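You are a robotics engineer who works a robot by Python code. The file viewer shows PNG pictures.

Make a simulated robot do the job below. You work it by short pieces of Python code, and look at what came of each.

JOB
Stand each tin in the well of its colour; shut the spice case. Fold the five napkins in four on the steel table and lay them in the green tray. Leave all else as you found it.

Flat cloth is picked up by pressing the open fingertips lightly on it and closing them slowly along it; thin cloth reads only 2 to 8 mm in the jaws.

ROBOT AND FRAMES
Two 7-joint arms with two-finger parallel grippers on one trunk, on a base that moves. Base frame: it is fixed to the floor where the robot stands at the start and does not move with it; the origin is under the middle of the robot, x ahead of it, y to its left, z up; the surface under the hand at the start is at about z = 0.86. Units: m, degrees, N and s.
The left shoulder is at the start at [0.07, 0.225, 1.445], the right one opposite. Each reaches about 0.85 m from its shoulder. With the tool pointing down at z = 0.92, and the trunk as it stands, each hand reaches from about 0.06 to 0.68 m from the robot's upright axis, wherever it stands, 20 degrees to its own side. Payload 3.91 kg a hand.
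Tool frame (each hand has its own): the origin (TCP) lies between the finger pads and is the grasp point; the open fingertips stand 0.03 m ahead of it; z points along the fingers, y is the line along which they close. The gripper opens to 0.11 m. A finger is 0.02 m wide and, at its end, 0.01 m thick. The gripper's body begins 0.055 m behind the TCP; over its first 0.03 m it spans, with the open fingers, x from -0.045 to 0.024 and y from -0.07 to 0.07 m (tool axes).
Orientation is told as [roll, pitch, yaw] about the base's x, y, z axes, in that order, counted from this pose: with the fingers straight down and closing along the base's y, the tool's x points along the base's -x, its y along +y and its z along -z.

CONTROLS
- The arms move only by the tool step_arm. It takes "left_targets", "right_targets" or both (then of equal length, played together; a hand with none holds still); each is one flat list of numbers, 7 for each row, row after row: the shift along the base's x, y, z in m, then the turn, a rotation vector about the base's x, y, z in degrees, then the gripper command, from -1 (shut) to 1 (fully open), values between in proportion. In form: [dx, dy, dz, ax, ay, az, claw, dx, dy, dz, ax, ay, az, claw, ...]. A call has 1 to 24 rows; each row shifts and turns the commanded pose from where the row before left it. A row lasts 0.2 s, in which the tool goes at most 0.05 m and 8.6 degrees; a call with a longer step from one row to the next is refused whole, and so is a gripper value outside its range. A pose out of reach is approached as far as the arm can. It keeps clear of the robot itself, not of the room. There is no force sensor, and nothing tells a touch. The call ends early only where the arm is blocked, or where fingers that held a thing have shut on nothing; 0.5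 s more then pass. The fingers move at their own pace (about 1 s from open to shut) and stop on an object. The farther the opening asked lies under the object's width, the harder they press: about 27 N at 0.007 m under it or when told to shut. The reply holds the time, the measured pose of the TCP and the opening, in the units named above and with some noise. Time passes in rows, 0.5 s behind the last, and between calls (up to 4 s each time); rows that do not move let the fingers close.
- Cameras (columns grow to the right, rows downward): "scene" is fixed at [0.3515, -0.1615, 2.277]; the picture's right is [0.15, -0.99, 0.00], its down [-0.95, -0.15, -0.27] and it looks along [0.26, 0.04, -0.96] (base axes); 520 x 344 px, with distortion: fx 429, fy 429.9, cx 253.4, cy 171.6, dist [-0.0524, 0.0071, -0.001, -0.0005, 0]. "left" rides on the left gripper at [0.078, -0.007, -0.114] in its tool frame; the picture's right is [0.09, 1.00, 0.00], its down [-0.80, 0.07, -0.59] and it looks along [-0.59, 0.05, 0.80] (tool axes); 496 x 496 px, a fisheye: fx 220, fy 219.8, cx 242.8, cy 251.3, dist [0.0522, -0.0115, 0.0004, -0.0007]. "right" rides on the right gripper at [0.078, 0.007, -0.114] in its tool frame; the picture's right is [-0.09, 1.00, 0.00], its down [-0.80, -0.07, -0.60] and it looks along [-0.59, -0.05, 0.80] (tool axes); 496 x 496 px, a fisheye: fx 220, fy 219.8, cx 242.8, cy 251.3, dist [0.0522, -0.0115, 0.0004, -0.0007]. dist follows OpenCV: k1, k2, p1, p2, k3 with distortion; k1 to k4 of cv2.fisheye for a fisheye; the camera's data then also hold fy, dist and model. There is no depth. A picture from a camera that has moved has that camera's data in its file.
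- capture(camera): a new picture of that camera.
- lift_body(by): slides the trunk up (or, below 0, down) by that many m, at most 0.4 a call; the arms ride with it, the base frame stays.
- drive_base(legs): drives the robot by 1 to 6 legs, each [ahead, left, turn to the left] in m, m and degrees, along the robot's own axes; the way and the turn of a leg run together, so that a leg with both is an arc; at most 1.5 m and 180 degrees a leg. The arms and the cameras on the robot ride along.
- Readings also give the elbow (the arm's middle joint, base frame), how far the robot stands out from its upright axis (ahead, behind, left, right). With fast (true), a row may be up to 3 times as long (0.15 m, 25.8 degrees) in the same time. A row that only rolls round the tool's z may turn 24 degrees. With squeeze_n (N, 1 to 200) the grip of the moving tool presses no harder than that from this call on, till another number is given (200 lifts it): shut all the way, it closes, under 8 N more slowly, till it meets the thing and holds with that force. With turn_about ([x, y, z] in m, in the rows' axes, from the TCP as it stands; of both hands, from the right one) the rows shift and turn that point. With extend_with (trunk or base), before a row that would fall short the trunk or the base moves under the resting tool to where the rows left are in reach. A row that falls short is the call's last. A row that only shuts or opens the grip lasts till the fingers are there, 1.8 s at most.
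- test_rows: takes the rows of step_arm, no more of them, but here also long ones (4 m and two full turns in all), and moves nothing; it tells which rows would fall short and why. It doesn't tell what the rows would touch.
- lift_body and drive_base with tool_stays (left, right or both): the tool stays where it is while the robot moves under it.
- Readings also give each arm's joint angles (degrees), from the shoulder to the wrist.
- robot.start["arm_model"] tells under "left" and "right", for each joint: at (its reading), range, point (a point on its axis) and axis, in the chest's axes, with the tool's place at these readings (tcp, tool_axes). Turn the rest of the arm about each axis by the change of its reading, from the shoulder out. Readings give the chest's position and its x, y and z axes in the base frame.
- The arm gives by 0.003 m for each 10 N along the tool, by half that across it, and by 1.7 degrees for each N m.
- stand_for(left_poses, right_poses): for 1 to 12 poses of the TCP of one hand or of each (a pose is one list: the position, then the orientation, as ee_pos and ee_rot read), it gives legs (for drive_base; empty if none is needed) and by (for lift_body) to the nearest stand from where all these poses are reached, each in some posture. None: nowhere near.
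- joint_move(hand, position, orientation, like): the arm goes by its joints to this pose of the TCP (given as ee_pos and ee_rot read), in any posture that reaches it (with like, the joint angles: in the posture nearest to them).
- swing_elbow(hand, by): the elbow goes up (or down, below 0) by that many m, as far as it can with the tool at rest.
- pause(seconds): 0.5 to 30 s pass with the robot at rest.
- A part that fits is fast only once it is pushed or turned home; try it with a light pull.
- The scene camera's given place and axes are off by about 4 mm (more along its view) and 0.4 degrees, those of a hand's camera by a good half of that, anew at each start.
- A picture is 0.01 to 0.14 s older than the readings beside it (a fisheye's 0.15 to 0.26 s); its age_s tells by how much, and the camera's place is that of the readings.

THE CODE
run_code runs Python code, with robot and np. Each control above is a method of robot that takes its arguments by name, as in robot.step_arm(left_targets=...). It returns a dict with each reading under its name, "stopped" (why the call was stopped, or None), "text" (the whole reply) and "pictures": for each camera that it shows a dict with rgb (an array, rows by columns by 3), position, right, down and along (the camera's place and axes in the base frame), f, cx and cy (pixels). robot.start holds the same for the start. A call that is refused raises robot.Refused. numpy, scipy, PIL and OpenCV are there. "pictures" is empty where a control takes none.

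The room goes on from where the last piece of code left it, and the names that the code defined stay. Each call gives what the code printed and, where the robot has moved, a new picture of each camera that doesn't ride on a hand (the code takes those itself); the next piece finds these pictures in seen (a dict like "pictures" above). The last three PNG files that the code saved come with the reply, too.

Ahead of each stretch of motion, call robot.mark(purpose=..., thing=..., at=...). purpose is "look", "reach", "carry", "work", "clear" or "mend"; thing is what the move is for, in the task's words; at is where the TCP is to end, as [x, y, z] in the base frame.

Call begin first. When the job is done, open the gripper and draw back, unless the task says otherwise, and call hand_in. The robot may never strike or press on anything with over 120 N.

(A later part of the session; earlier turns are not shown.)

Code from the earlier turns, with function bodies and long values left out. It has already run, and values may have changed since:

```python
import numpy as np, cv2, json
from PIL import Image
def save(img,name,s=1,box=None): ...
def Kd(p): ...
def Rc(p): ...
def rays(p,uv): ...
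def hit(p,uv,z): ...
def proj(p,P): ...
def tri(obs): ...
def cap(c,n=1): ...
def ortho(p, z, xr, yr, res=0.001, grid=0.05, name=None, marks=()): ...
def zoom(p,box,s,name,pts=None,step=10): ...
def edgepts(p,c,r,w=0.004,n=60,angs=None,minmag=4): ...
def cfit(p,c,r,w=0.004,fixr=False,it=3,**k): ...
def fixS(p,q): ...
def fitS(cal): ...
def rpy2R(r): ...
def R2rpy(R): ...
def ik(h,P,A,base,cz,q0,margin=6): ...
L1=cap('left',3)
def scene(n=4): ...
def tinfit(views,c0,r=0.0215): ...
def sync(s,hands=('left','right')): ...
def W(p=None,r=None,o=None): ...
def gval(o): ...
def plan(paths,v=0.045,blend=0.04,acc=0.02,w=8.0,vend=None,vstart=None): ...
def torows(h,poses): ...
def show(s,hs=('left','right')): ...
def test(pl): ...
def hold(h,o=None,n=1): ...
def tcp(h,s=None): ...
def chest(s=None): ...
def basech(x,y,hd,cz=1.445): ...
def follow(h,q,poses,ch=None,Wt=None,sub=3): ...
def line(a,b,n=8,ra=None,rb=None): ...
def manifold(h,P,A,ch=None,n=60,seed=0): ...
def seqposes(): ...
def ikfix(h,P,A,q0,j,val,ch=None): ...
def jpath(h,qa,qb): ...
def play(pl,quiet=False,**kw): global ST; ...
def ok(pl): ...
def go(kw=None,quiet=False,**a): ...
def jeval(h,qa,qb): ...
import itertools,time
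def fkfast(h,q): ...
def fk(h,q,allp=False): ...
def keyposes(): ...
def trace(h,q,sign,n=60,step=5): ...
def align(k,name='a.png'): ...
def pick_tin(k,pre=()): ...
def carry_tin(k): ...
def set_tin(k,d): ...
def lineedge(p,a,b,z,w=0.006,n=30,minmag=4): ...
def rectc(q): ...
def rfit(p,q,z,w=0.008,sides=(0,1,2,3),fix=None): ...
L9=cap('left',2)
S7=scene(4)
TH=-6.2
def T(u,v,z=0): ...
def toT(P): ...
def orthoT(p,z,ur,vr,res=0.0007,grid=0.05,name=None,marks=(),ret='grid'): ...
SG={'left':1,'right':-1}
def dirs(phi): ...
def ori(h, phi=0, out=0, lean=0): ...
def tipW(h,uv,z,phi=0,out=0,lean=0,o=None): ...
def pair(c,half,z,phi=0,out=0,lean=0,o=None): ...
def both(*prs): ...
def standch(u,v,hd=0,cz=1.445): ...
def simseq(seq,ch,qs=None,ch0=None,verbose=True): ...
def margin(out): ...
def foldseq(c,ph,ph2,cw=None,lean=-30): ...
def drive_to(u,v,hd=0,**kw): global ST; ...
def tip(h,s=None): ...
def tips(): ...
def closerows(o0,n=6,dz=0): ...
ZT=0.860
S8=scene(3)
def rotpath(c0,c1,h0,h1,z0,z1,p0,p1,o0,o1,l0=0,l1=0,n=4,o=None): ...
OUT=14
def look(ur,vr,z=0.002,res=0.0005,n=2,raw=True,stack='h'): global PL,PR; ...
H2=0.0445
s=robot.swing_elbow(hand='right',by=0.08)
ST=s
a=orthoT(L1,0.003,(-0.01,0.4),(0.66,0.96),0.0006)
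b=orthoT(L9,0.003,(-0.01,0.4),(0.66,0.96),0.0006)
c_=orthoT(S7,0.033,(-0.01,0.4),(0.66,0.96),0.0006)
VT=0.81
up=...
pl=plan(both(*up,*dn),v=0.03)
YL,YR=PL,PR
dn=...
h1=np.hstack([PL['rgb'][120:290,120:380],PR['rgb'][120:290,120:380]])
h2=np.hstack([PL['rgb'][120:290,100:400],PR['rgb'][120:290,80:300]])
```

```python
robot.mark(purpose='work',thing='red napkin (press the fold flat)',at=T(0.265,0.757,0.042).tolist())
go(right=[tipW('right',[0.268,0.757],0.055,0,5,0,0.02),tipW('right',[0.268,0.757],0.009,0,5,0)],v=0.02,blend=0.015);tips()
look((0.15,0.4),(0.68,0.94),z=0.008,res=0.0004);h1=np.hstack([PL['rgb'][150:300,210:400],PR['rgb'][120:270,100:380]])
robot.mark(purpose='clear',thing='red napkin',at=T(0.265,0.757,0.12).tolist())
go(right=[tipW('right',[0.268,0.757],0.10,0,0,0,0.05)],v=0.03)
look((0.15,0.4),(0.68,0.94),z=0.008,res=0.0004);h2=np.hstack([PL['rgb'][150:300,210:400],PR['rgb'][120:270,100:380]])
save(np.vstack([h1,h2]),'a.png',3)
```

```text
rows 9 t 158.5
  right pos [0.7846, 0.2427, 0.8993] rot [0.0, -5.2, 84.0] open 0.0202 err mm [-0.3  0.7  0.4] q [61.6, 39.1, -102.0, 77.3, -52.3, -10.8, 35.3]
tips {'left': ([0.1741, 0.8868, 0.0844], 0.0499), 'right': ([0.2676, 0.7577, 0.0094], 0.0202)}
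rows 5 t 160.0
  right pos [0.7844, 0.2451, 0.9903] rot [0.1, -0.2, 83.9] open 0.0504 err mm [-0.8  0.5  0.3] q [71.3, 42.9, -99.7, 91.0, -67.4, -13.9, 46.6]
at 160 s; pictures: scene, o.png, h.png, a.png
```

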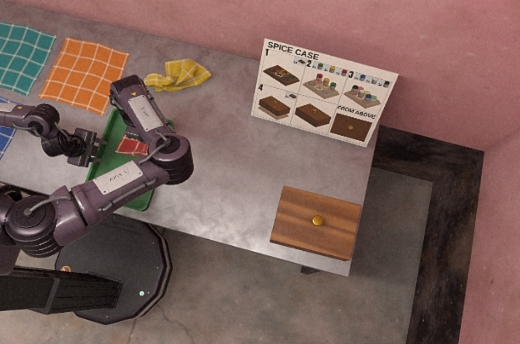

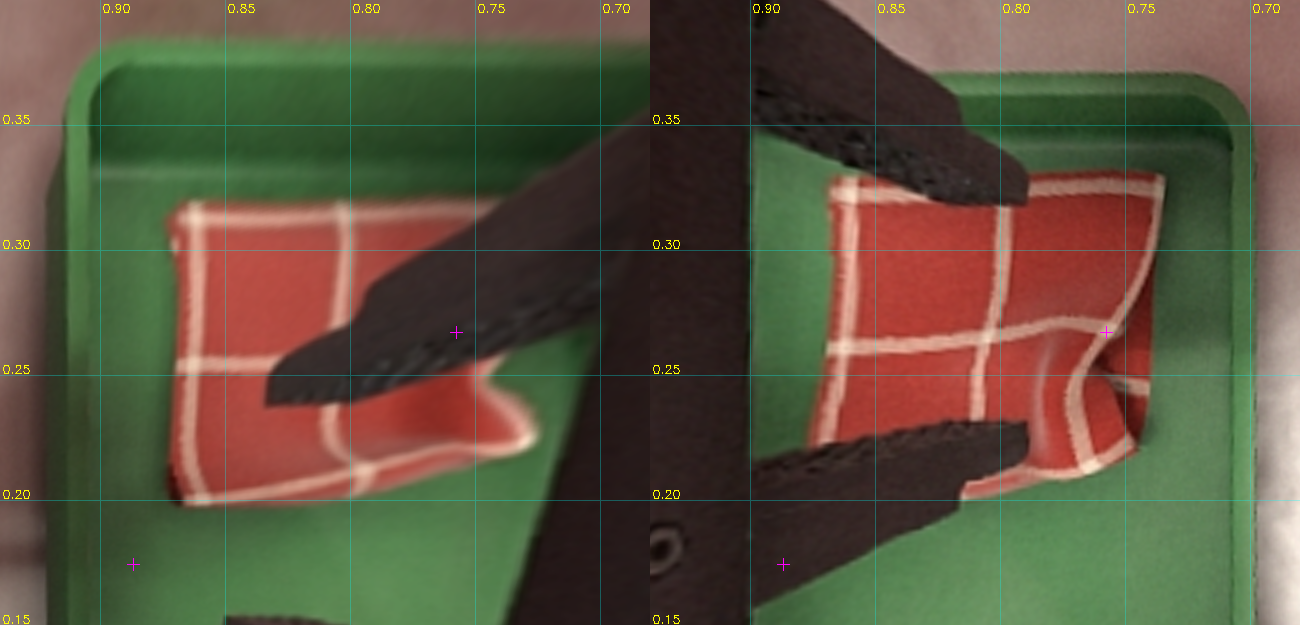

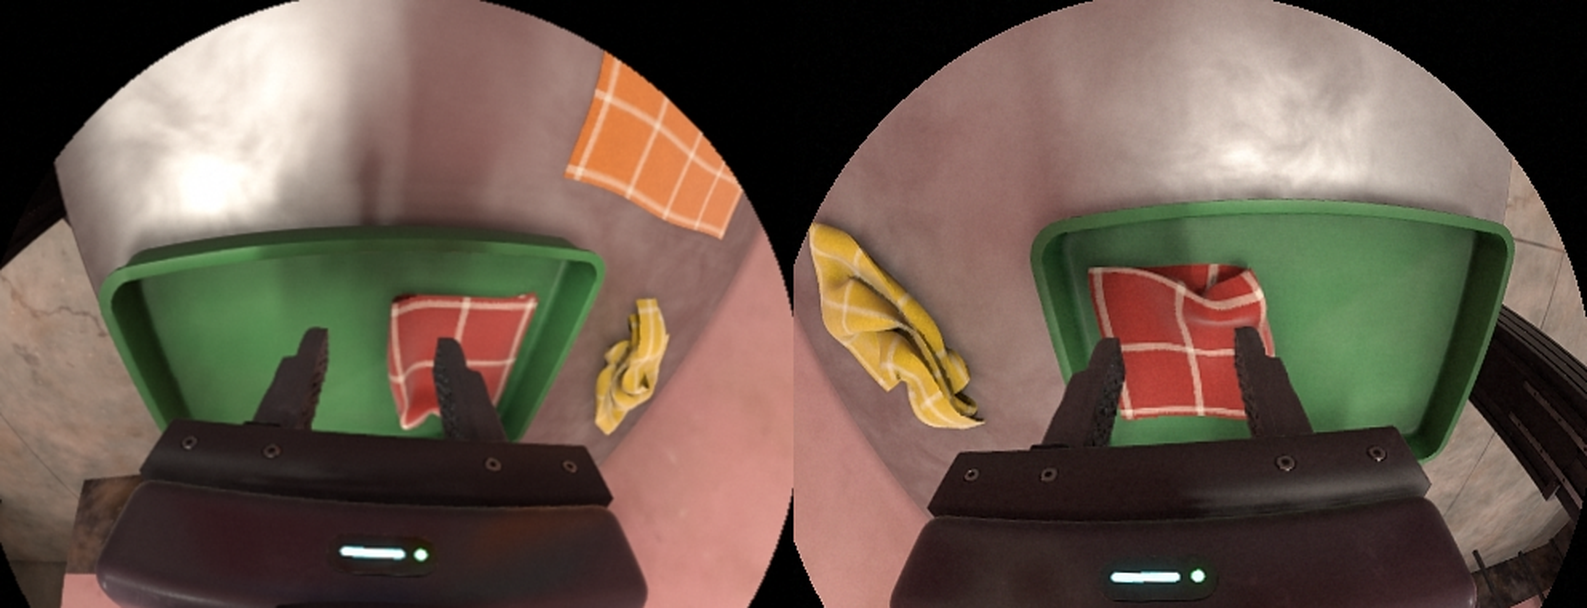

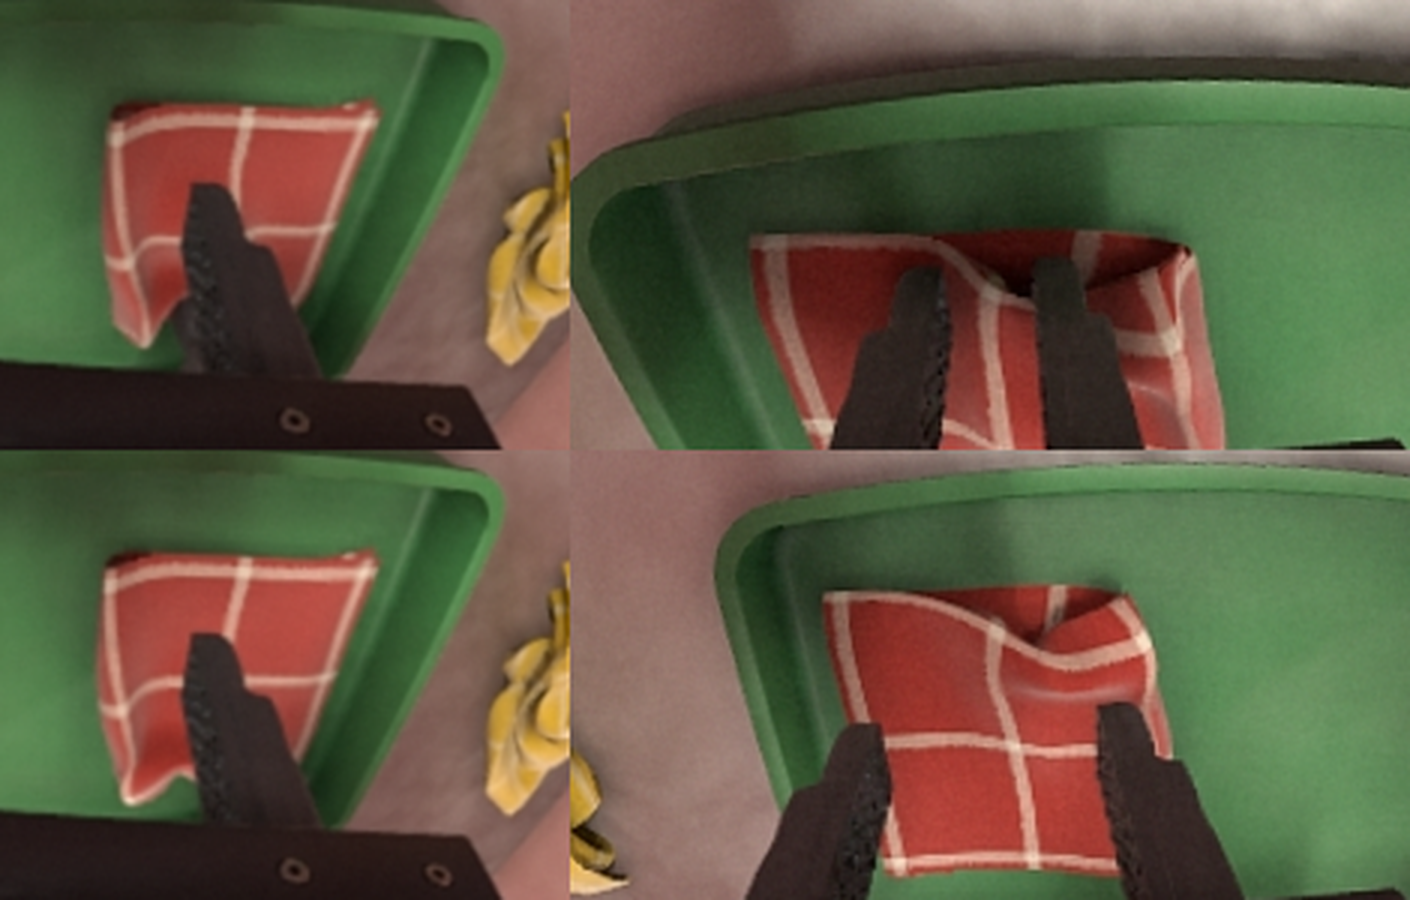

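```python
Yviews=[YL,YR,PL,PR]
print('column foot (scene)',toT(hit(S8,[(106,273),(120,277),(112,312)],0.28)).round(3),'base rim',toT(hit(S8,[(172,275),(57,262),(118,212)],0.28)).round(3))
save(S8['rgb'],'a.png',4,(0,180,200,344))
def pin1(c,oL=0,oR=0):
    out=[]
    for z in(0.05,0,0.125):
        out.append({'left':tipW('left',[c[0],c[1]+.113],z,0,oL),'right':tipW('right',[c[0],c[1]-.113],z,0,oR)})
    return out
for nm,cc,stands in(('orange',[0.458,1.097],[(-0.02,1.03,0),(-0.05,1.09,0),(0.0,1.0,0)]),('blue',[0.156,1.388],[(-0.19,1.25,0),(-0.17,1.15,20)]),('teal',[0.458,1.388],[(0.03,1.15,25),(0.0,1.16,25),(0.03,1.15,35)])):
    for sd in stands:
        print(nm,sd);simseq(pin1(cc),standch(*sd))
```

```text
column foot (scene) [[-0.225  0.952 -0.58 ]
 [-0.225  0.884 -0.58 ]
 [-0.38   0.868 -0.58 ]] base rim [[-0.153  0.657 -0.58 ]
 [-0.24   1.189 -0.58 ]
 [ 0.056  0.993 -0.58 ]]
orange (-0.02, 1.03, 0)
[[  58.   33.  -87.   74.  -68.  -21.   36.   66.   11. -101.   64.  -66.  -14.   51.]
 [  55.   29.  -89.   64.  -61.  -20.   30.   61.    7. -104.   53.  -60.  -13.   46.]
 [  63.   37.  -83.   84.  -78.  -20.   43.   72.   16.  -96.   75.  -75.  -14.   58.]]
orange (-0.05, 1.09, 0)
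[[  60.   20.  -86.   61.  -69.  -21.   36.   67.   17. -101.   62.  -64.  -11.   44.]
 [  56.   16.  -89.   50.  -62.  -19.   30.   63.   12. -104.   51.  -58.   -9.   39.]
 [  65.   25.  -82.   72.  -80.  -21.   44.   74.   22.  -97.   73.  -73.  -11.   50.]]
orange (0.0, 1.0, 0)
[[  57.   40.  -88.   80.  -66.  -21.   35.   65.    8. -101.   65.  -67.  -16.   56.]
 [  54.   35.  -90.   71.  -59.  -20.   30.   61.    4. -104.   55.  -60.  -15.   50.]
 [  63.   44.  -83.   90.  -77.  -19.   43.   71.   12.  -96.   76.  -76.  -15.   63.]]
blue (-0.19, 1.25, 0)
[[  51.   58.  -91.  104.  -59.  -27.   39.   60.    8. -102.   83.  -70.  -27.   73.]
 [  47.   53.  -94.   95.  -52.  -27.   33.   56.    6. -106.   74.  -62.  -27.   66.]
 [  58.   63.  -87.  115.  -72.  -24.   47.   66.   10.  -96.   93.  -81.  -24.   82.]]
blue (-0.17, 1.15, 20)
[[  59.   44.  -94.   88.  -63.  -20.   19.   58.   12.  -99.   85.  -71.  -29.   90.]
 [  55.   40.  -96.   79.  -56.  -20.   14.   55.   10. -103.   76.  -63.  -29.   83.]
 [  65.   49.  -90.   98.  -74.  -18.   27.   64.   14.  -93.   95.  -83.  -26.  100.]]
teal (0.03, 1.15, 25)
[[  65.   18.  -94.   53.  -66.  -12.    9.   62.   19.  -97.   76.  -67.  -21.   79.]
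 [  61.   12.  -97.   41.  -60.   -9.    3.   58.   16. -100.   67.  -60.  -20.   73.]
 [  71.   24.  -90.   66.  -75.  -13.   15.   68.   23.  -92.   86.  -78.  -19.   87.]]
teal (0.0, 1.16, 25)
[[  66.   10.  -95.   41.  -66.   -9.    5.   63.   21.  -97.   72.  -67.  -18.   74.]
 [  61.   -0.  -99.   21.  -60.   -3.   -2.   59.   17. -100.   63.  -60.  -17.   69.]
 [  71.   16.  -89.   55.  -76.  -12.   12.   69.   25.  -92.   83.  -77.  -17.   82.]]
teal (0.03, 1.15, 35)
[[  66.   -2.  -98.   32.  -66.   -7.   -1.   61.   33.  -96.   86.  -65.  -22.   84.]
 [  62.  -13. -124.   16.  -56.   16.    8.   57.   30.  -99.   77.  -58.  -22.   79.]
 [  74.    5.  -97.   50.  -73.   -6.   10.   67.   37.  -92.   97.  -76.  -20.   92.]]
at 160 s; pictures: a.png
```

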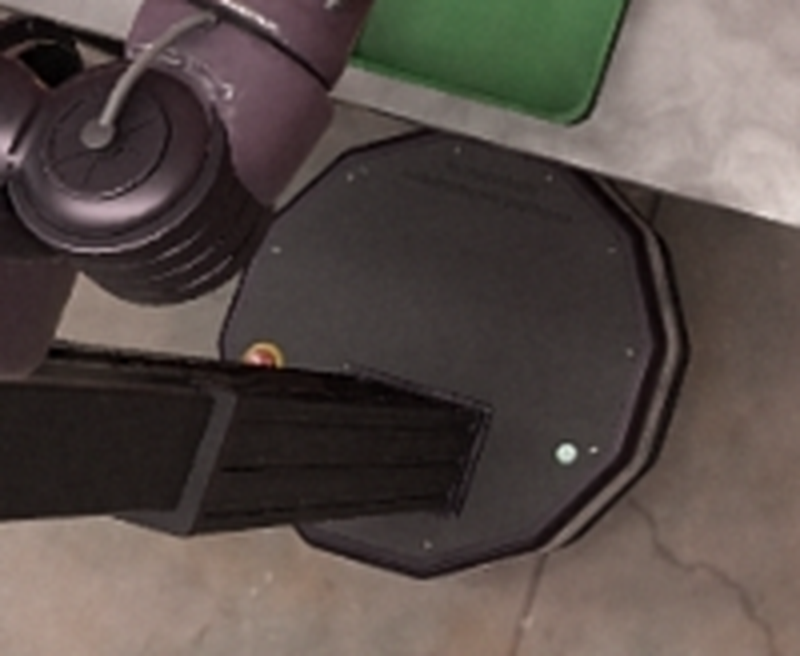

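```python
def pred(pl,show_=True):
    worst=99
    for h in pl:
        Q=follow(h,ST[h+'_joint angles'],pl[h],sub=1);m=84-np.abs(Q[:,4]).max();worst=min(worst,m)
        if show_: print('  pred',h,'min',Q.min(0).round(0),'max',Q.max(0).round(0))
    return worst
O1=8;H1=0.111
c=np.array([0.457,1.096])
robot.mark(purpose='reach',thing='orange napkin',at=T(*c,0.03).tolist())
drive_to(-0.035,1.05)
pl=plan(both(pair(c,H1,.035,0,O1,o=0.05)));pred(pl)
if ok(pl): play(pl);tips();look((0.3,0.63),(0.92,1.28))
```

```text
base [-0.032  1.048] -0.09999999999999964 None t 162.3
  pred left min [ 50.  16. -90.  70. -61. -48.  31.] max [ 57.  33. -87.  94. -58. -13.  60.]
  pred right min [  64.   19. -100.   66.  -67.  -13.   44.] max [ 71.  41. -99.  89. -58. -10.  47.]
rows 9 t 165.0
  left pos [1.0219, 0.6756, 0.9246] rot [0.4, -8.1, -96.3] open 0.0499 err mm [-0.2 -0.1 -0.1] q [56.5, 34.1, -86.4, 72.5, -60.8, -14.5, 31.2]
  right pos [0.9966, 0.4481, 0.9246] rot [0.0, -7.8, 83.9] open 0.0504 err mm [-0.7  1.4 -0.1] q [63.2, 19.8, -97.9, 67.7, -58.4, -11.4, 44.3]
tips {'left': ([0.457, 1.2068, 0.0349], 0.0499), 'right': ([0.4562, 0.9862, 0.0349], 0.0504)}
at 165 s; pictures: scene, o.png, h.png
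```

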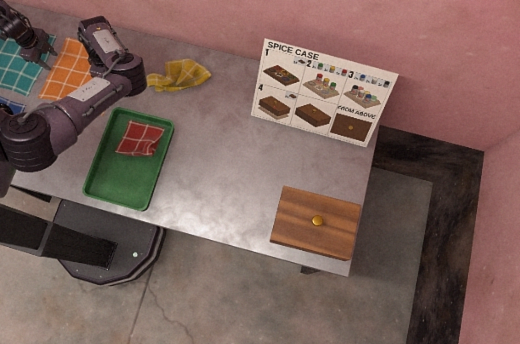

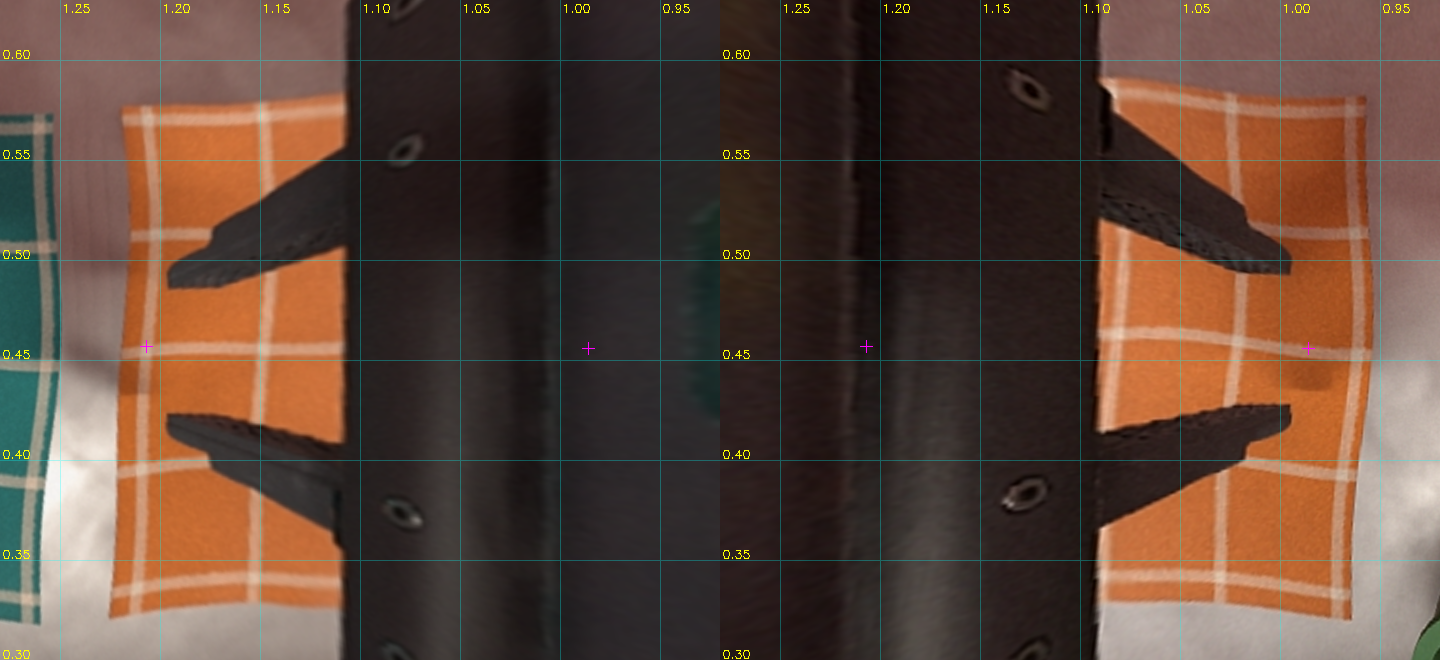

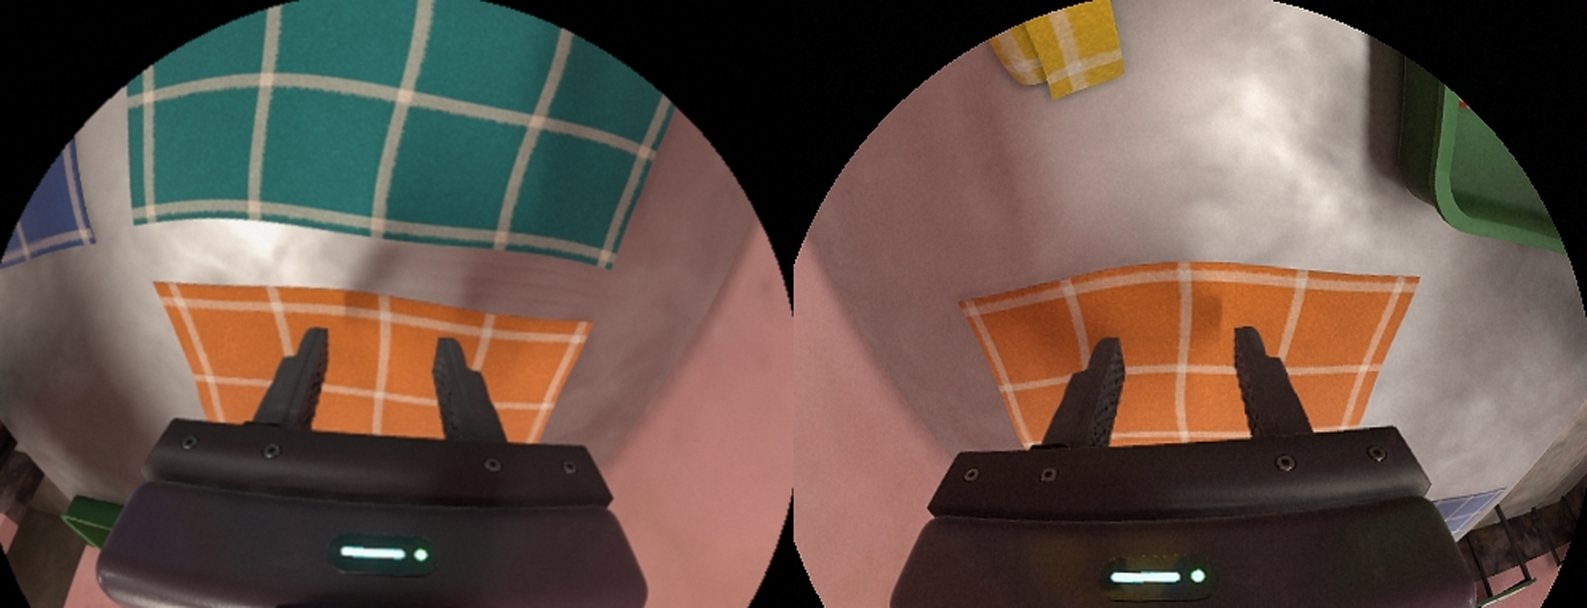

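```python
def zc(layers,out): return 0.0004+0.0009*layers+0.009*np.sin(np.radians(out))   # tip-centre height at the touch
def pinch1(c,phi=0,H=H1,out=O1):
    go(**both(pair(c,H,.014,phi,out),pair(c,H,zc(1,out)-0.002,phi,out)),v=0.014,blend=0.005);
    play(closerows(0.05,6),squeeze_n=25);tips()
c=np.array([0.451,1.086])
pinch1(c)
robot.mark(purpose='work',thing='orange napkin (first fold)',at=T(0.125,1.086,0.05).tolist())
pl=plan(both(pair(c,H1,.08,0,O1,-3),pair(c+[-0.02,0.025],H1,.135,0,O1,-8)),v=0.028);pred(pl)
if ok(pl): play(pl);tips();look((0.3,0.63),(0.92,1.28))
```

```text
rows 3 t 166.1
  left pos [1.0146, 0.6662, 0.8926] rot [0.1, -8.1, -96.3] open 0.0499 err mm [-0.5 -0.2  2.3] q [53.9, 30.4, -87.7, 66.9, -57.2, -14.4, 28.9]
  right pos [0.9887, 0.4389, 0.8925] rot [-0.1, -7.9, 83.9] open 0.0502 err mm [-1.5  1.5  2.2] q [60.9, 19.0, -100.9, 63.9, -53.7, -10.1, 41.9]
rows 7 t 174.2
  left pos [1.0157, 0.666, 0.8926] rot [0.1, -8.1, -96.1] open 0.0038 err mm [ 0.6 -0.4  2.3] q [53.9, 30.3, -87.6, 66.7, -57.2, -14.5, 29.0]
  right pos [0.9894, 0.4389, 0.8927] rot [-0.1, -8.2, 83.9] open 0.0056 err mm [-0.8  1.5  2.4] q [60.9, 19.2, -100.7, 63.9, -53.6, -9.9, 41.7]
tips {'left': ([0.4517, 1.1966, 0.0029], 0.0038), 'right': ([0.4501, 0.9765, 0.003], 0.0056)}
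  pred left min [ 55.  31. -87.  68. -66. -21.  30.] max [ 60.  49. -81. 100. -58. -15.  42.]
  pred right min [  62.   20. -100.   65.  -65.  -21.   42.] max [ 70.  28. -95.  93. -55. -10.  59.]
rows 7 t 176.8
  left pos [0.9935, 0.6937, 1.0241] rot [8.3, -8.0, -97.3] open 0.002 err mm [-0.3 -0.2 -0.3] q [60.1, 50.2, -82.1, 101.5, -65.7, -21.8, 42.6]
  right pos [0.9678, 0.4658, 1.0245] rot [-8.1, -7.8, 84.9] open 0.0018 err mm [-1.1  0.9  0.1] q [70.3, 29.0, -94.9, 95.4, -65.4, -22.2, 60.4]
tips {'left': ([0.4308, 1.2217, 0.1347], 0.002), 'right': ([0.4298, 1.0007, 0.1351], 0.0018)}
at 177 s; pictures: scene, o.png, h.png
```

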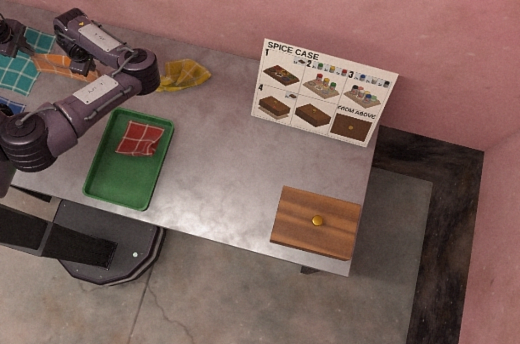

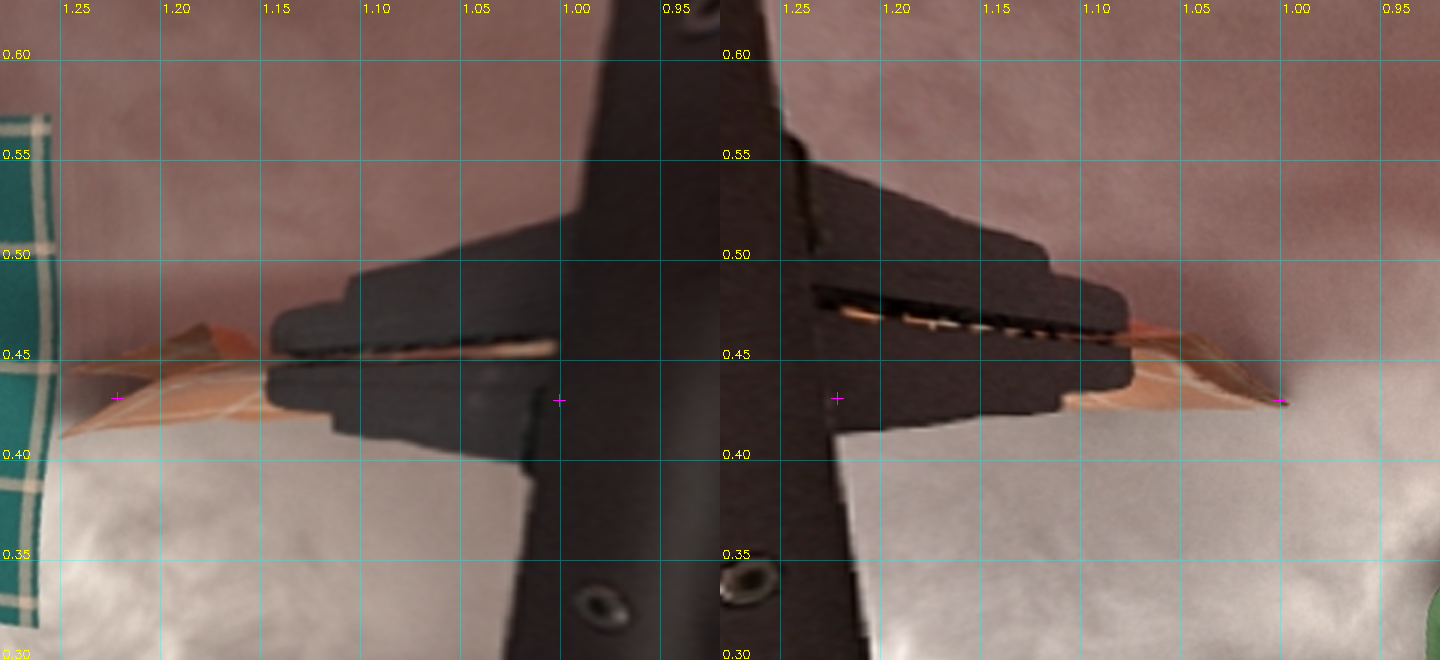

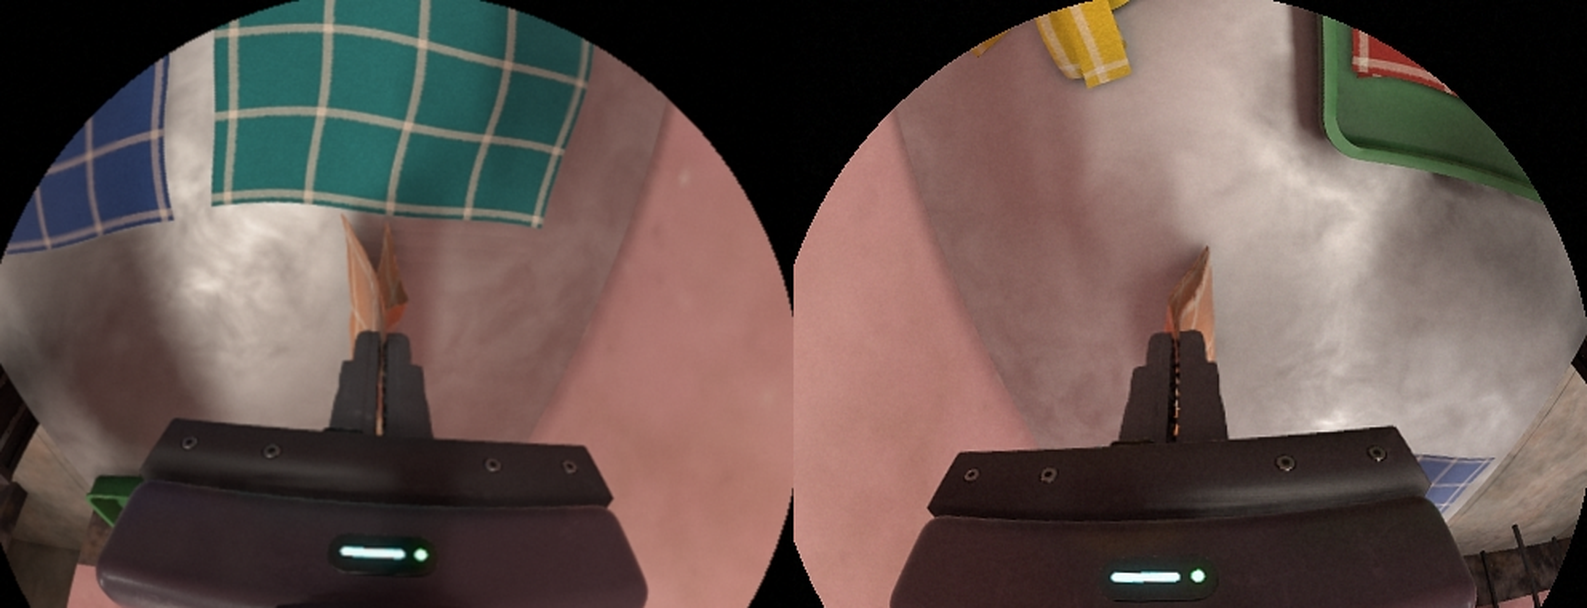

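```python
def lay1(u0,v0,phi=0,H=H1,out=O1,drag=0.02):
    d,_=dirs(phi);c0=np.array([u0,v0])   # c0: where the hanging edge first touches
    return [pair(c0,H,.108,phi,out,-12),pair(c0-(0.04+drag*.5)*d,H,.092,phi,out,-20),pair(c0-(0.082+drag*.8)*d,H,.052,phi,out,-30),pair(c0-(0.105+drag)*d,H,.017,phi,out,-36)]
def rel1(u0,v0,phi=0,H=H1,out=O1,drag=0.02):
    d,_=dirs(phi);c0=np.array([u0,v0]);return [pair(c0-(0.14+drag)*d,H,.021,phi,out,-36),pair(c0-(0.135+drag)*d,H*0.95,.055,phi,out,-22,0.05)]
def lift2(c2,H2,z1,ln):
    return [pair(c2,H2,z1,-88,OUT,0),pair(c2+[0.02,-0.01],H2,0.075,-60,OUT,ln*0.4),pair(c2+[0.05,-0.02],H2,0.115,-30,OUT,ln*0.7),pair(c2+[0.075,-0.025],H2,0.128,0,OUT,ln)]
for bu,bv in((-0.19,1.0),(-0.17,0.98),(-0.21,1.0)):
    c2=np.array([0.185,1.08])
    seq=lay1(0.265,1.08)+rel1(0.265,1.08)+rotpath([0.11,1.08],c2,.105,.048,.055,.04,0,-90,O1,OUT,-22,0)+[pair(c2,.048,0.003,-90,OUT)]+lift2(c2,.048,0.03,-10)+lay1(0.255,1.06,0,.048,OUT)+[pair([0.22,1.0],H2,0.16,0,OUT,-12),pair([0.325,VT],H2,0.16,0,OUT,-12),pair([0.214,VT],H2,0.03,0,OUT,-33)]
    print(bu,bv);simseq(seq,standch(bu,bv),verbose=(bu==-0.19)) if bu==-0.19 else print(margin(simseq(seq,standch(bu,bv),verbose=False)).round(0))
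```

```text
-0.19 1.0
[[  56.   54.  -84.  101.  -56.  -25.   36.   67.   26.  -98.   93.  -59.  -28.   58.]
 [  48.   62.  -89.  114.  -37.  -36.   28.   63.   30. -104.  105.  -49.  -44.   59.]
 [  37.   64. -101.  115.    5.  -43.    1.   61.   28. -122.  108.  -19.  -60.   47.]
 [  30.   59. -109.  109.   31.  -39.  -13.   62.   17. -140.  103.    3.  -67.   45.]
 [  27.   60. -113.  111.   39.  -39.  -19.   61.   15. -144.  106.    6.  -72.   46.]
 [  36.   67. -102.  121.   -4.  -45.    8.   47.   33. -107.  112.  -29.  -63.   43.]
 [  47.   60.  -95.  110.  -33.  -27.    6.   27.   28.  -85.  107.  -44.  -74.   60.]
 [  56.   46.  -95.   95.  -50.  -14.   -6.   16.   20.  -72.  101.  -42.  -80.   69.]
 [  63.   30.  -99.   78.  -62.   -5.  -22.   13.   13.  -68.   95.  -33.  -82.   78.]
 [  67.   13. -106.   63.  -70.    0.  -39.   14.    8.  -67.   89.  -22.  -81.   89.]
 [  63.    9. -108.   54.  -66.    2.  -43.   16.    8.  -72.   82.  -19.  -75.   90.]
 [  66.   13. -106.   61.  -69.    0.  -39.   15.    9.  -68.   88.  -22.  -79.   88.]
 [  65.   28.  -95.   76.  -68.   -3.  -15.   11.   12.  -54.   97.  -45.  -80.   69.]
 [  62.   39.  -86.   90.  -64.  -10.   14.   11.    6.  -34.   97.  -73.  -79.   48.]
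 [  56.   45.  -82.  101.  -60.  -24.   43.   22.    8.  -32.   88.  -82.  -64.   25.]
 [  54.   46.  -84.  102.  -54.  -26.   40.   20.   12.  -37.   90.  -70.  -63.   17.]
 [  47.   53.  -89.  113.  -35.  -39.   31.   14.   25.  -53.  104.  -40.  -62.    7.]
 [  38.   55. -104.  114.    8.  -45.    1.   25.   34.  -91.  106.   10.  -58.   -9.]
 [  32.   49. -113.  107.   33.  -42.  -13.   28.   29. -109.   99.   35.  -54.  -17.]
 [  48.   37.  -70.  110.  -72.  -37.   53.   19.   19.  -32.  105.  -95.  -59.   41.]
 [  60.   -3.  -74.   60.  -66.  -35.   44.   24.   32.  -13.   86.  -89.  -42.    9.]
 [  50.    3. -110.   77.  -17.  -55.   38.  -25.   37.  -11.  103.  -22.  -28.  -40.]]
-0.17 0.98
[ 20.  43.  17.  14.  37. 114.  23.  61.  28. -18.   8.  77.]
-0.21 1.0
[ 13.  27.  21.  13.  39. 117.  25.  59.  30.  -5.   9.  73.]
at 177 s; pictures: none, as the robot has not moved
```

```python
def pair2(c,half,z,phi,oL,oR,lean=0,o=None):
    d,e=dirs(phi);return {'left':tipW('left',np.array(c)+half*e,z,phi,oL,lean,o),'right':tipW('right',np.array(c)-half*e,z,phi,oR,lean,o)}
def outs(sg,oN,oF,t=1):
    a,b=OUT+(oN-OUT)*t,OUT+(oF-OUT)*t;return (a,b) if sg>0 else (b,a)
def to2(c0,c2,sg,oN,oF,H0=.105,H=.048):
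    return [pair2(np.array(c0)+(c2-np.array(c0))*t,H0+(H-H0)*t,.055-.015*t,sg*90*t,*outs(sg,oN,oF,t),-22*max(0,1-2*t),0.05) for t in(.25,.5,.75,1)]
def lift2(c2,H,sg,oN,oF,ln=-8,dv=-0.02):
    return [pair2(c2,H,0.035,sg*88,*outs(sg,oN,oF)),pair2(c2+[0.02,dv*.4],H,0.075,sg*60,*outs(sg,oN,oF,.67),ln*.3),pair2(c2+[0.05,dv*.8],H,0.115,sg*30,*outs(sg,oN,oF,.33),ln*.6),pair(c2+[0.075,dv],H,0.128,0,OUT,ln)]
def lay2(u0,v0,H=.048,ln=-24):
    return [pair([u0,v0],H,.108,0,OUT,-10),pair([u0-.05,v0],H,.092,0,OUT,-15),pair([u0-.095,v0],H,.052,0,OUT,ln+3),pair([u0-.12,v0],H,.02,0,OUT,ln)]
res=[]
for sg,(oN,oF),(bu,bv) in itertools.product((1,-1),((14,14),(4,22),(-4,30)),((-0.19,0.97),(-0.19,1.02),(-0.15,0.97),(-0.15,1.02),(-0.23,1.0))):
    c2=np.array([0.185,1.08])
    seq=lay1(0.265,1.08)+rel1(0.265,1.08)+to2([0.11,1.08],c2,sg,oN,oF)+[pair2(c2,.048,0.003,sg*90,*outs(sg,oN,oF))]+lift2(c2,.048,sg,oN,oF)+lay2(0.255,1.06)+[pair([0.22,1.0],H2,0.15,0,OUT,-12),pair([0.325,VT],H2,0.15,0,OUT,-12),pair([0.214,VT],H2,0.03,0,OUT,-33)]
    o=simseq(seq,standch(bu,bv),verbose=False);m=margin(o);res.append([sg,oN,bu,bv,m.min(),*m,o['left'][:,0].min(),o['right'][:,0].min(),o['left'][-1,0],o['right'][-1,0]])
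res=np.array(res);print(res[np.argsort(-res[:,4])][:14].round(2))
```

```text
[[ -1.    14.    -0.23   1.     8.31  10.24  17.3   22.79  13.87  37.92 118.58  23.05  54.58  31.98   8.31  12.5   59.58  31.35   8.28  51.54   8.28]
 [ -1.    14.    -0.19   1.02  -1.81  10.82  31.61  18.88  13.75  33.91 113.61  29.06  64.53  25.62  -1.81   3.02  66.89  29.79 -20.33  50.34 -20.33]
 [  1.    14.    -0.15   1.02  -3.1   12.21  44.5   15.84   2.92  30.78  56.04   5.12  19.86  22.25  13.44  -3.1  107.26  12.69  26.47  44.19  26.47]
 [ -1.    14.    -0.19   0.97  -3.21  20.7   37.36  18.79  13.64  37.83 117.74  20.32  55.89  31.46  -3.21  12.04  66.27  24.44 -15.69  51.45 -15.69]
 [ -1.     4.    -0.23   1.    -3.95   3.75  -3.95  22.79  -0.41   1.15 111.84  15.48  44.86  31.98   2.69  12.5   49.32  13.34   5.84  41.93   5.84]
 [ -1.     4.    -0.19   0.97  -5.14  20.71  19.54  18.79   9.12  37.8  115.94  13.37  48.98  31.46  -5.14  12.04  65.05  24.44 -18.62  51.48 -18.62]
 [  1.    14.    -0.19   1.02  -9.07  10.42  34.15  18.88  10.06  33.91  46.62  -9.07  -7.84  25.62   5.57   3.02 111.47  19.97   4.93  47.09   4.93]
 [  1.     4.    -0.15   1.02  -9.6   11.79  44.56  15.84   1.03  30.78  29.68  -9.6   -5.46  22.25  -1.1   -3.1  107.26  16.48 -15.91  43.44 -15.91]
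 [ -1.     4.    -0.19   1.02  -9.94  10.8   10.29  18.88   9.45  33.91 113.85  19.25  57.1   25.62  -9.94   3.02  61.88  29.79 -24.68  50.13 -24.68]
 [  1.    14.    -0.15   0.97 -11.98  23.09  54.84  15.39  15.33  35.41  48.99 -11.98  -0.19  26.87  16.     9.23 100.3   19.8   29.41  49.51  29.41]
 [ -1.     4.    -0.15   1.02 -14.74  13.9   30.31  15.84  10.26  30.78 109.84   1.76  65.94  22.25 -14.74  -3.1   81.12  25.22 -35.07  49.44 -35.07]
 [ -1.    -4.    -0.15   1.02 -15.25   9.2    5.55  15.84   4.85  28.76 111.05   2.58  61.22  22.25 -15.25  -3.1   87.49  25.22 -35.01  48.48 -35.01]
 [ -1.    14.    -0.15   0.97 -16.51  23.46  48.84  15.74  13.55  33.84 114.78  20.09  61.1   28.26 -16.51   9.23  70.65  19.81 -34.01  51.22 -34.01]
 [ -1.     4.    -0.15   0.97 -18.42  23.49  36.03  15.74   9.59  33.69 114.63  14.46  56.75  28.26 -18.42   9.23  74.05  19.81 -34.46  51.39 -34.46]]
at 177 s; pictures: none, as the robot has not moved
```

```python
drive_to(-0.225,1.005);tips()
cu=(tip('left')+tip('right'))/2;print(cu)
u0,v0=cu[0]+0.012,1.08
pl=plan(both(pair([cu[0]+0.012,v0-0.003],H1,0.125,0,O1,-9),*lay1(u0,v0,drag=0.015)),v=0.022);pred(pl);assert ok(pl);play(pl)
robot.mark(purpose='clear',thing='orange napkin',at=T(u0-0.15,v0,0.08).tolist())
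play({h:hold(h,0.024,1) for h in SG},quiet=True)
c2=np.array([u0-0.08,v0])
pl=plan(both(*rel1(u0,v0,drag=0.015)),v=0.022,blend=0.012);pred(pl);assert ok(pl);play(pl);tips()
look((0.03,0.30),(0.92,1.26),z=0.003)
```

```text
base [-0.227  1.005] 0.2999999999999998 None t 179.1
tips {'left': ([0.2348, 1.1801, 0.1354], 0.002), 'right': ([0.2343, 0.958, 0.1354], 0.0018)}
[0.2346 1.069  0.1354]
  pred left min [  33.   49. -108.   98.  -63.  -42.  -10.] max [ 60.  62. -83. 114.  25. -21.  39.]
  pred right min [  61.   20. -137.   91.  -63.  -64.   41.] max [ 70.  31. -96. 106.   3. -22.  58.]
rows 10 t 182.8
  left pos [0.6749, 0.6964, 0.9011] rot [36.2, -6.4, -101.0] open 0.002 err mm [ 0.4 -1.   0.1] q [32.1, 58.0, -107.4, 108.2, 26.4, -40.4, -11.3]
  right pos [0.6506, 0.4687, 0.901] rot [-36.2, -6.3, 88.3] open 0.0018 err mm [ 0.9  0.3 -0. ] q [62.5, 20.0, -137.4, 102.3, 2.3, -64.3, 42.2]
  pred left min [  30.   58. -110.  109.  -11.  -45.  -15.] max [ 38.  65. -98. 119.  32. -40.  13.]
  pred right min [  50.   18. -140.  103.  -33.  -68.   41.] max [  62.   34. -106.  111.    5.  -59.   45.]
rows 5 t 185.4
  left pos [0.6515, 0.6942, 0.9423] rot [22.2, -7.4, -99.2] open 0.05 err mm [ 1.1 -0.2 -0.2] q [38.1, 65.1, -99.1, 119.9, -10.1, -45.5, 12.0]
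  right pos [0.6273, 0.4767, 0.942] rot [-22.3, -7.3, 86.7] open 0.0497 err mm [ 0.6  0.2 -0.5] q [49.5, 34.0, -106.7, 111.5, -31.5, -60.3, 45.0]
tips {'left': ([0.0977, 1.1853, 0.0548], 0.05), 'right': ([0.0972, 0.9748, 0.0545], 0.0497)}
at 185 s; pictures: scene, o.png, h.png
```

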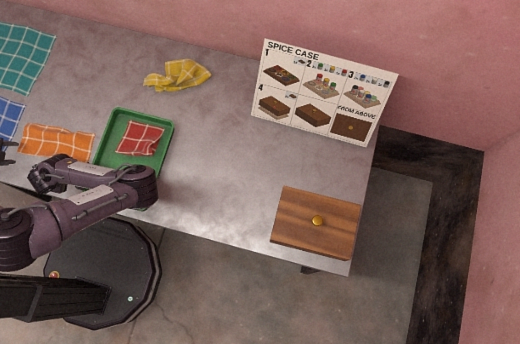

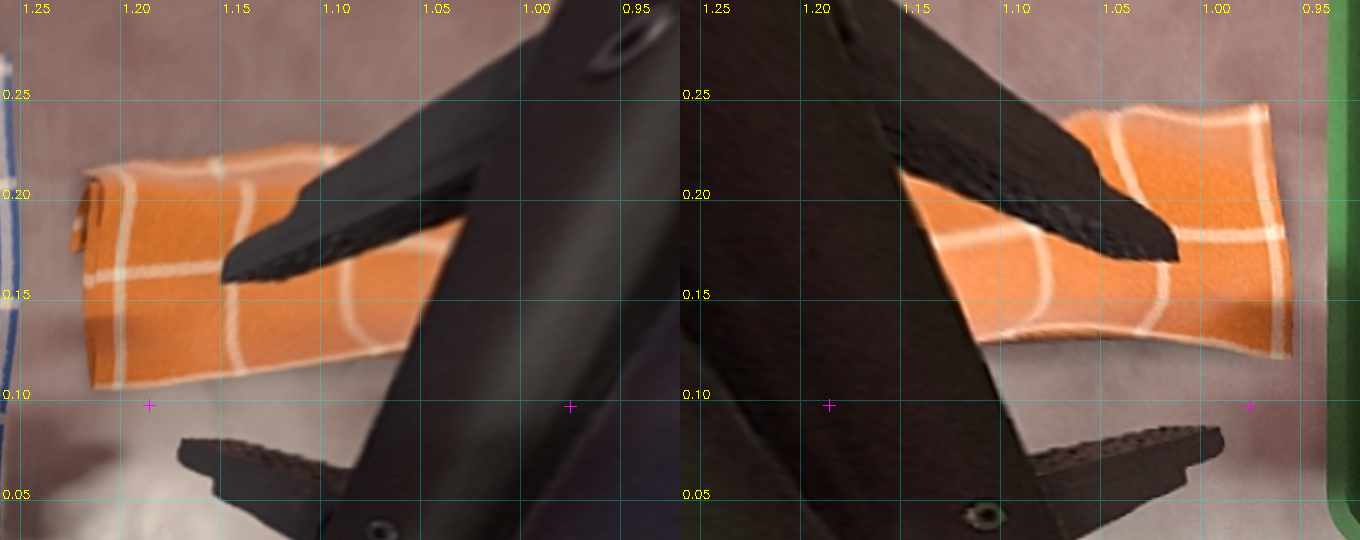

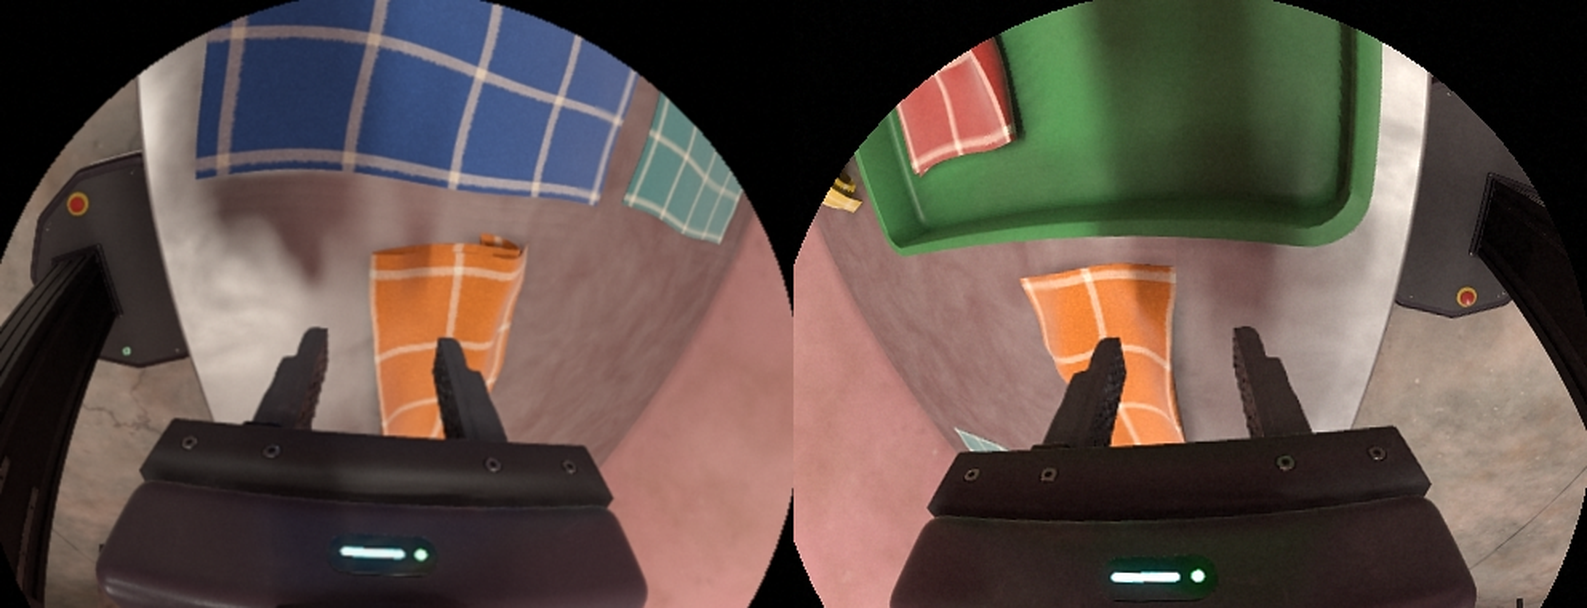

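```python
S9=scene(6);PL=cap('left',5);PR=cap('right',5)
save(np.hstack([PL['rgb'][130:290,210:350],PR['rgb'][130:290,120:260]]),'a.png',5.5);orthoT(S9,0.004,(0.05,0.3),(0.92,1.26),0.0004,name='o.png');
```

```text
at 185 s; pictures: a.png, o.png
```

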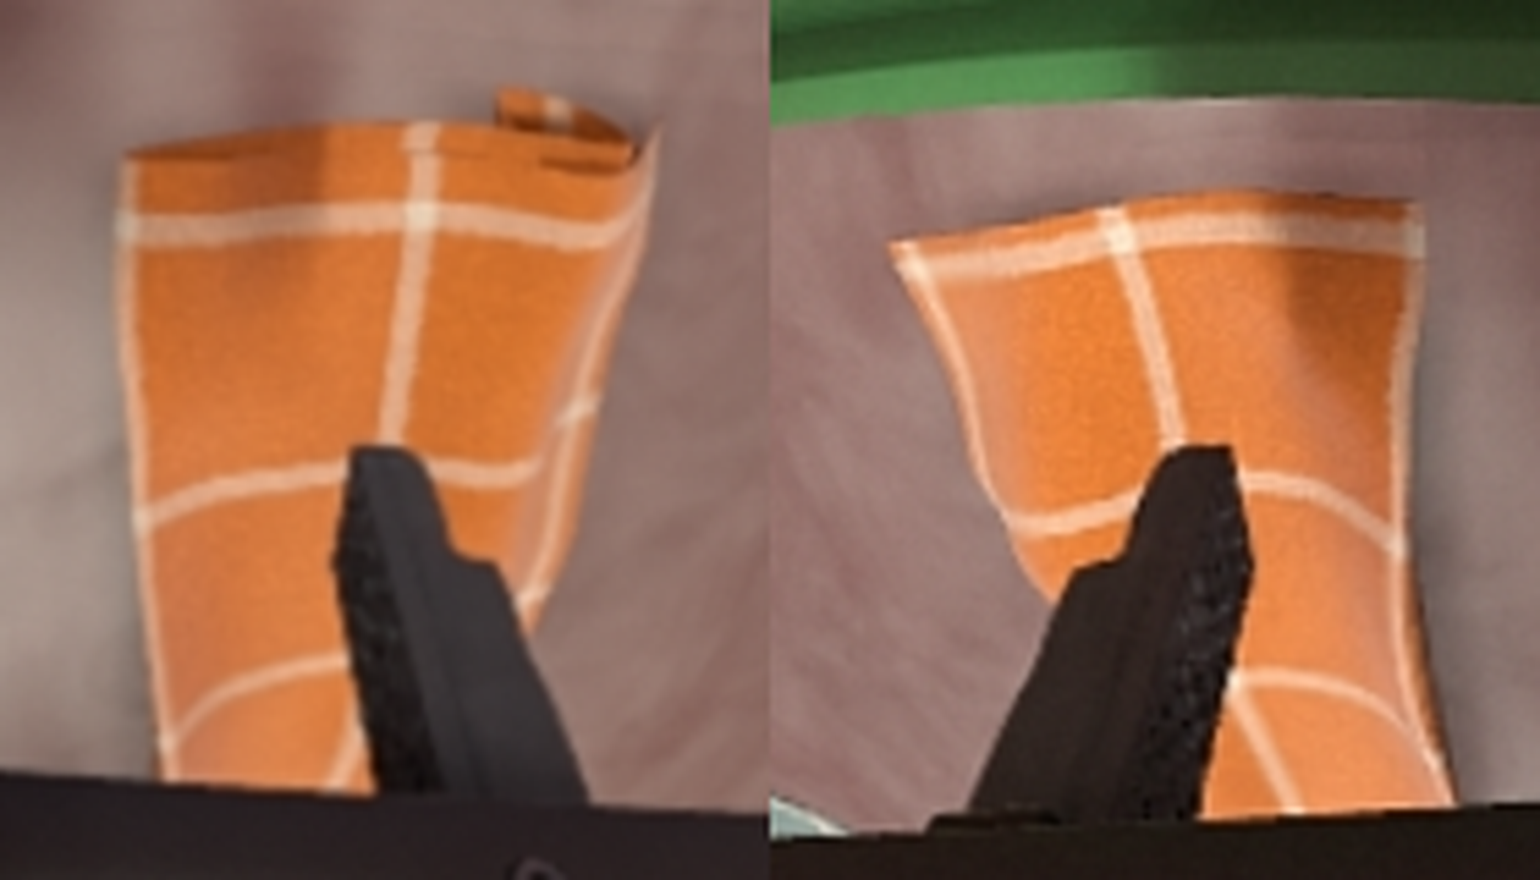

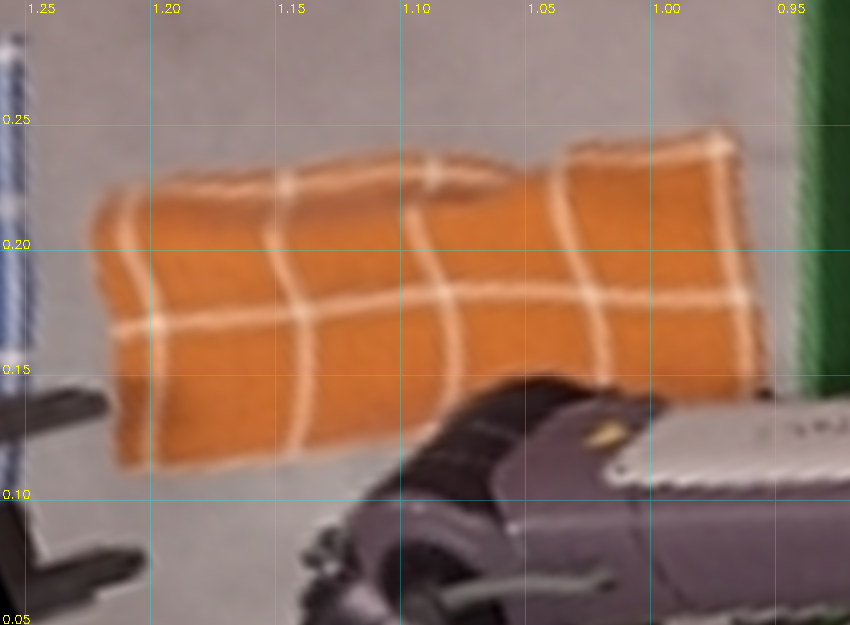

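```python
robot.mark(purpose='mend',thing='orange napkin (edge tucked under)',at=T(0.12,1.085,0.03).tolist())
cf=np.array([0.1215,1.085]);ph=2.5
pl=plan(both(pair(cf,H1,.025,ph,0,0,0.036),pair(cf,H1,-0.0005,ph,0,0)),v=0.018,blend=0.01);pred(pl);assert ok(pl);play(pl);tips()
look((0.05,0.30),(0.92,1.26),z=0.003);h1=np.hstack([PL['rgb'][150:280,150:400],PR['rgb'][150:280,100:350]])
save(h1,'a.png',3)
```

```text
pred left min [ 40.  45. -94.  95. -60. -44.  26.] max [ 44.  61. -87. 115. -30. -33.  44.]
  pred right min [ 43.  19. -94.  80. -71. -55.  48.] max [ 44.  31. -84. 105. -49. -41.  53.]
rows 5 t 186.7
  left pos [0.6823, 0.6961, 0.8918] rot [0.1, -0.2, -93.6] open 0.0367 err mm [ 0.2 -1.2  2.3] q [44.0, 46.0, -88.8, 95.9, -57.2, -33.4, 41.9]
  right pos [0.6679, 0.4764, 0.8919] rot [-0.3, 0.1, 86.3] open 0.0367 err mm [0.1 0.6 2.4] q [45.8, 18.7, -89.1, 81.5, -66.6, -38.8, 51.7]
tips {'left': ([0.117, 1.1946, 0.0018], 0.0367), 'right': ([0.1265, 0.9747, 0.0019], 0.0367)}
at 187 s; pictures: scene, o.png, h.png, a.png
```

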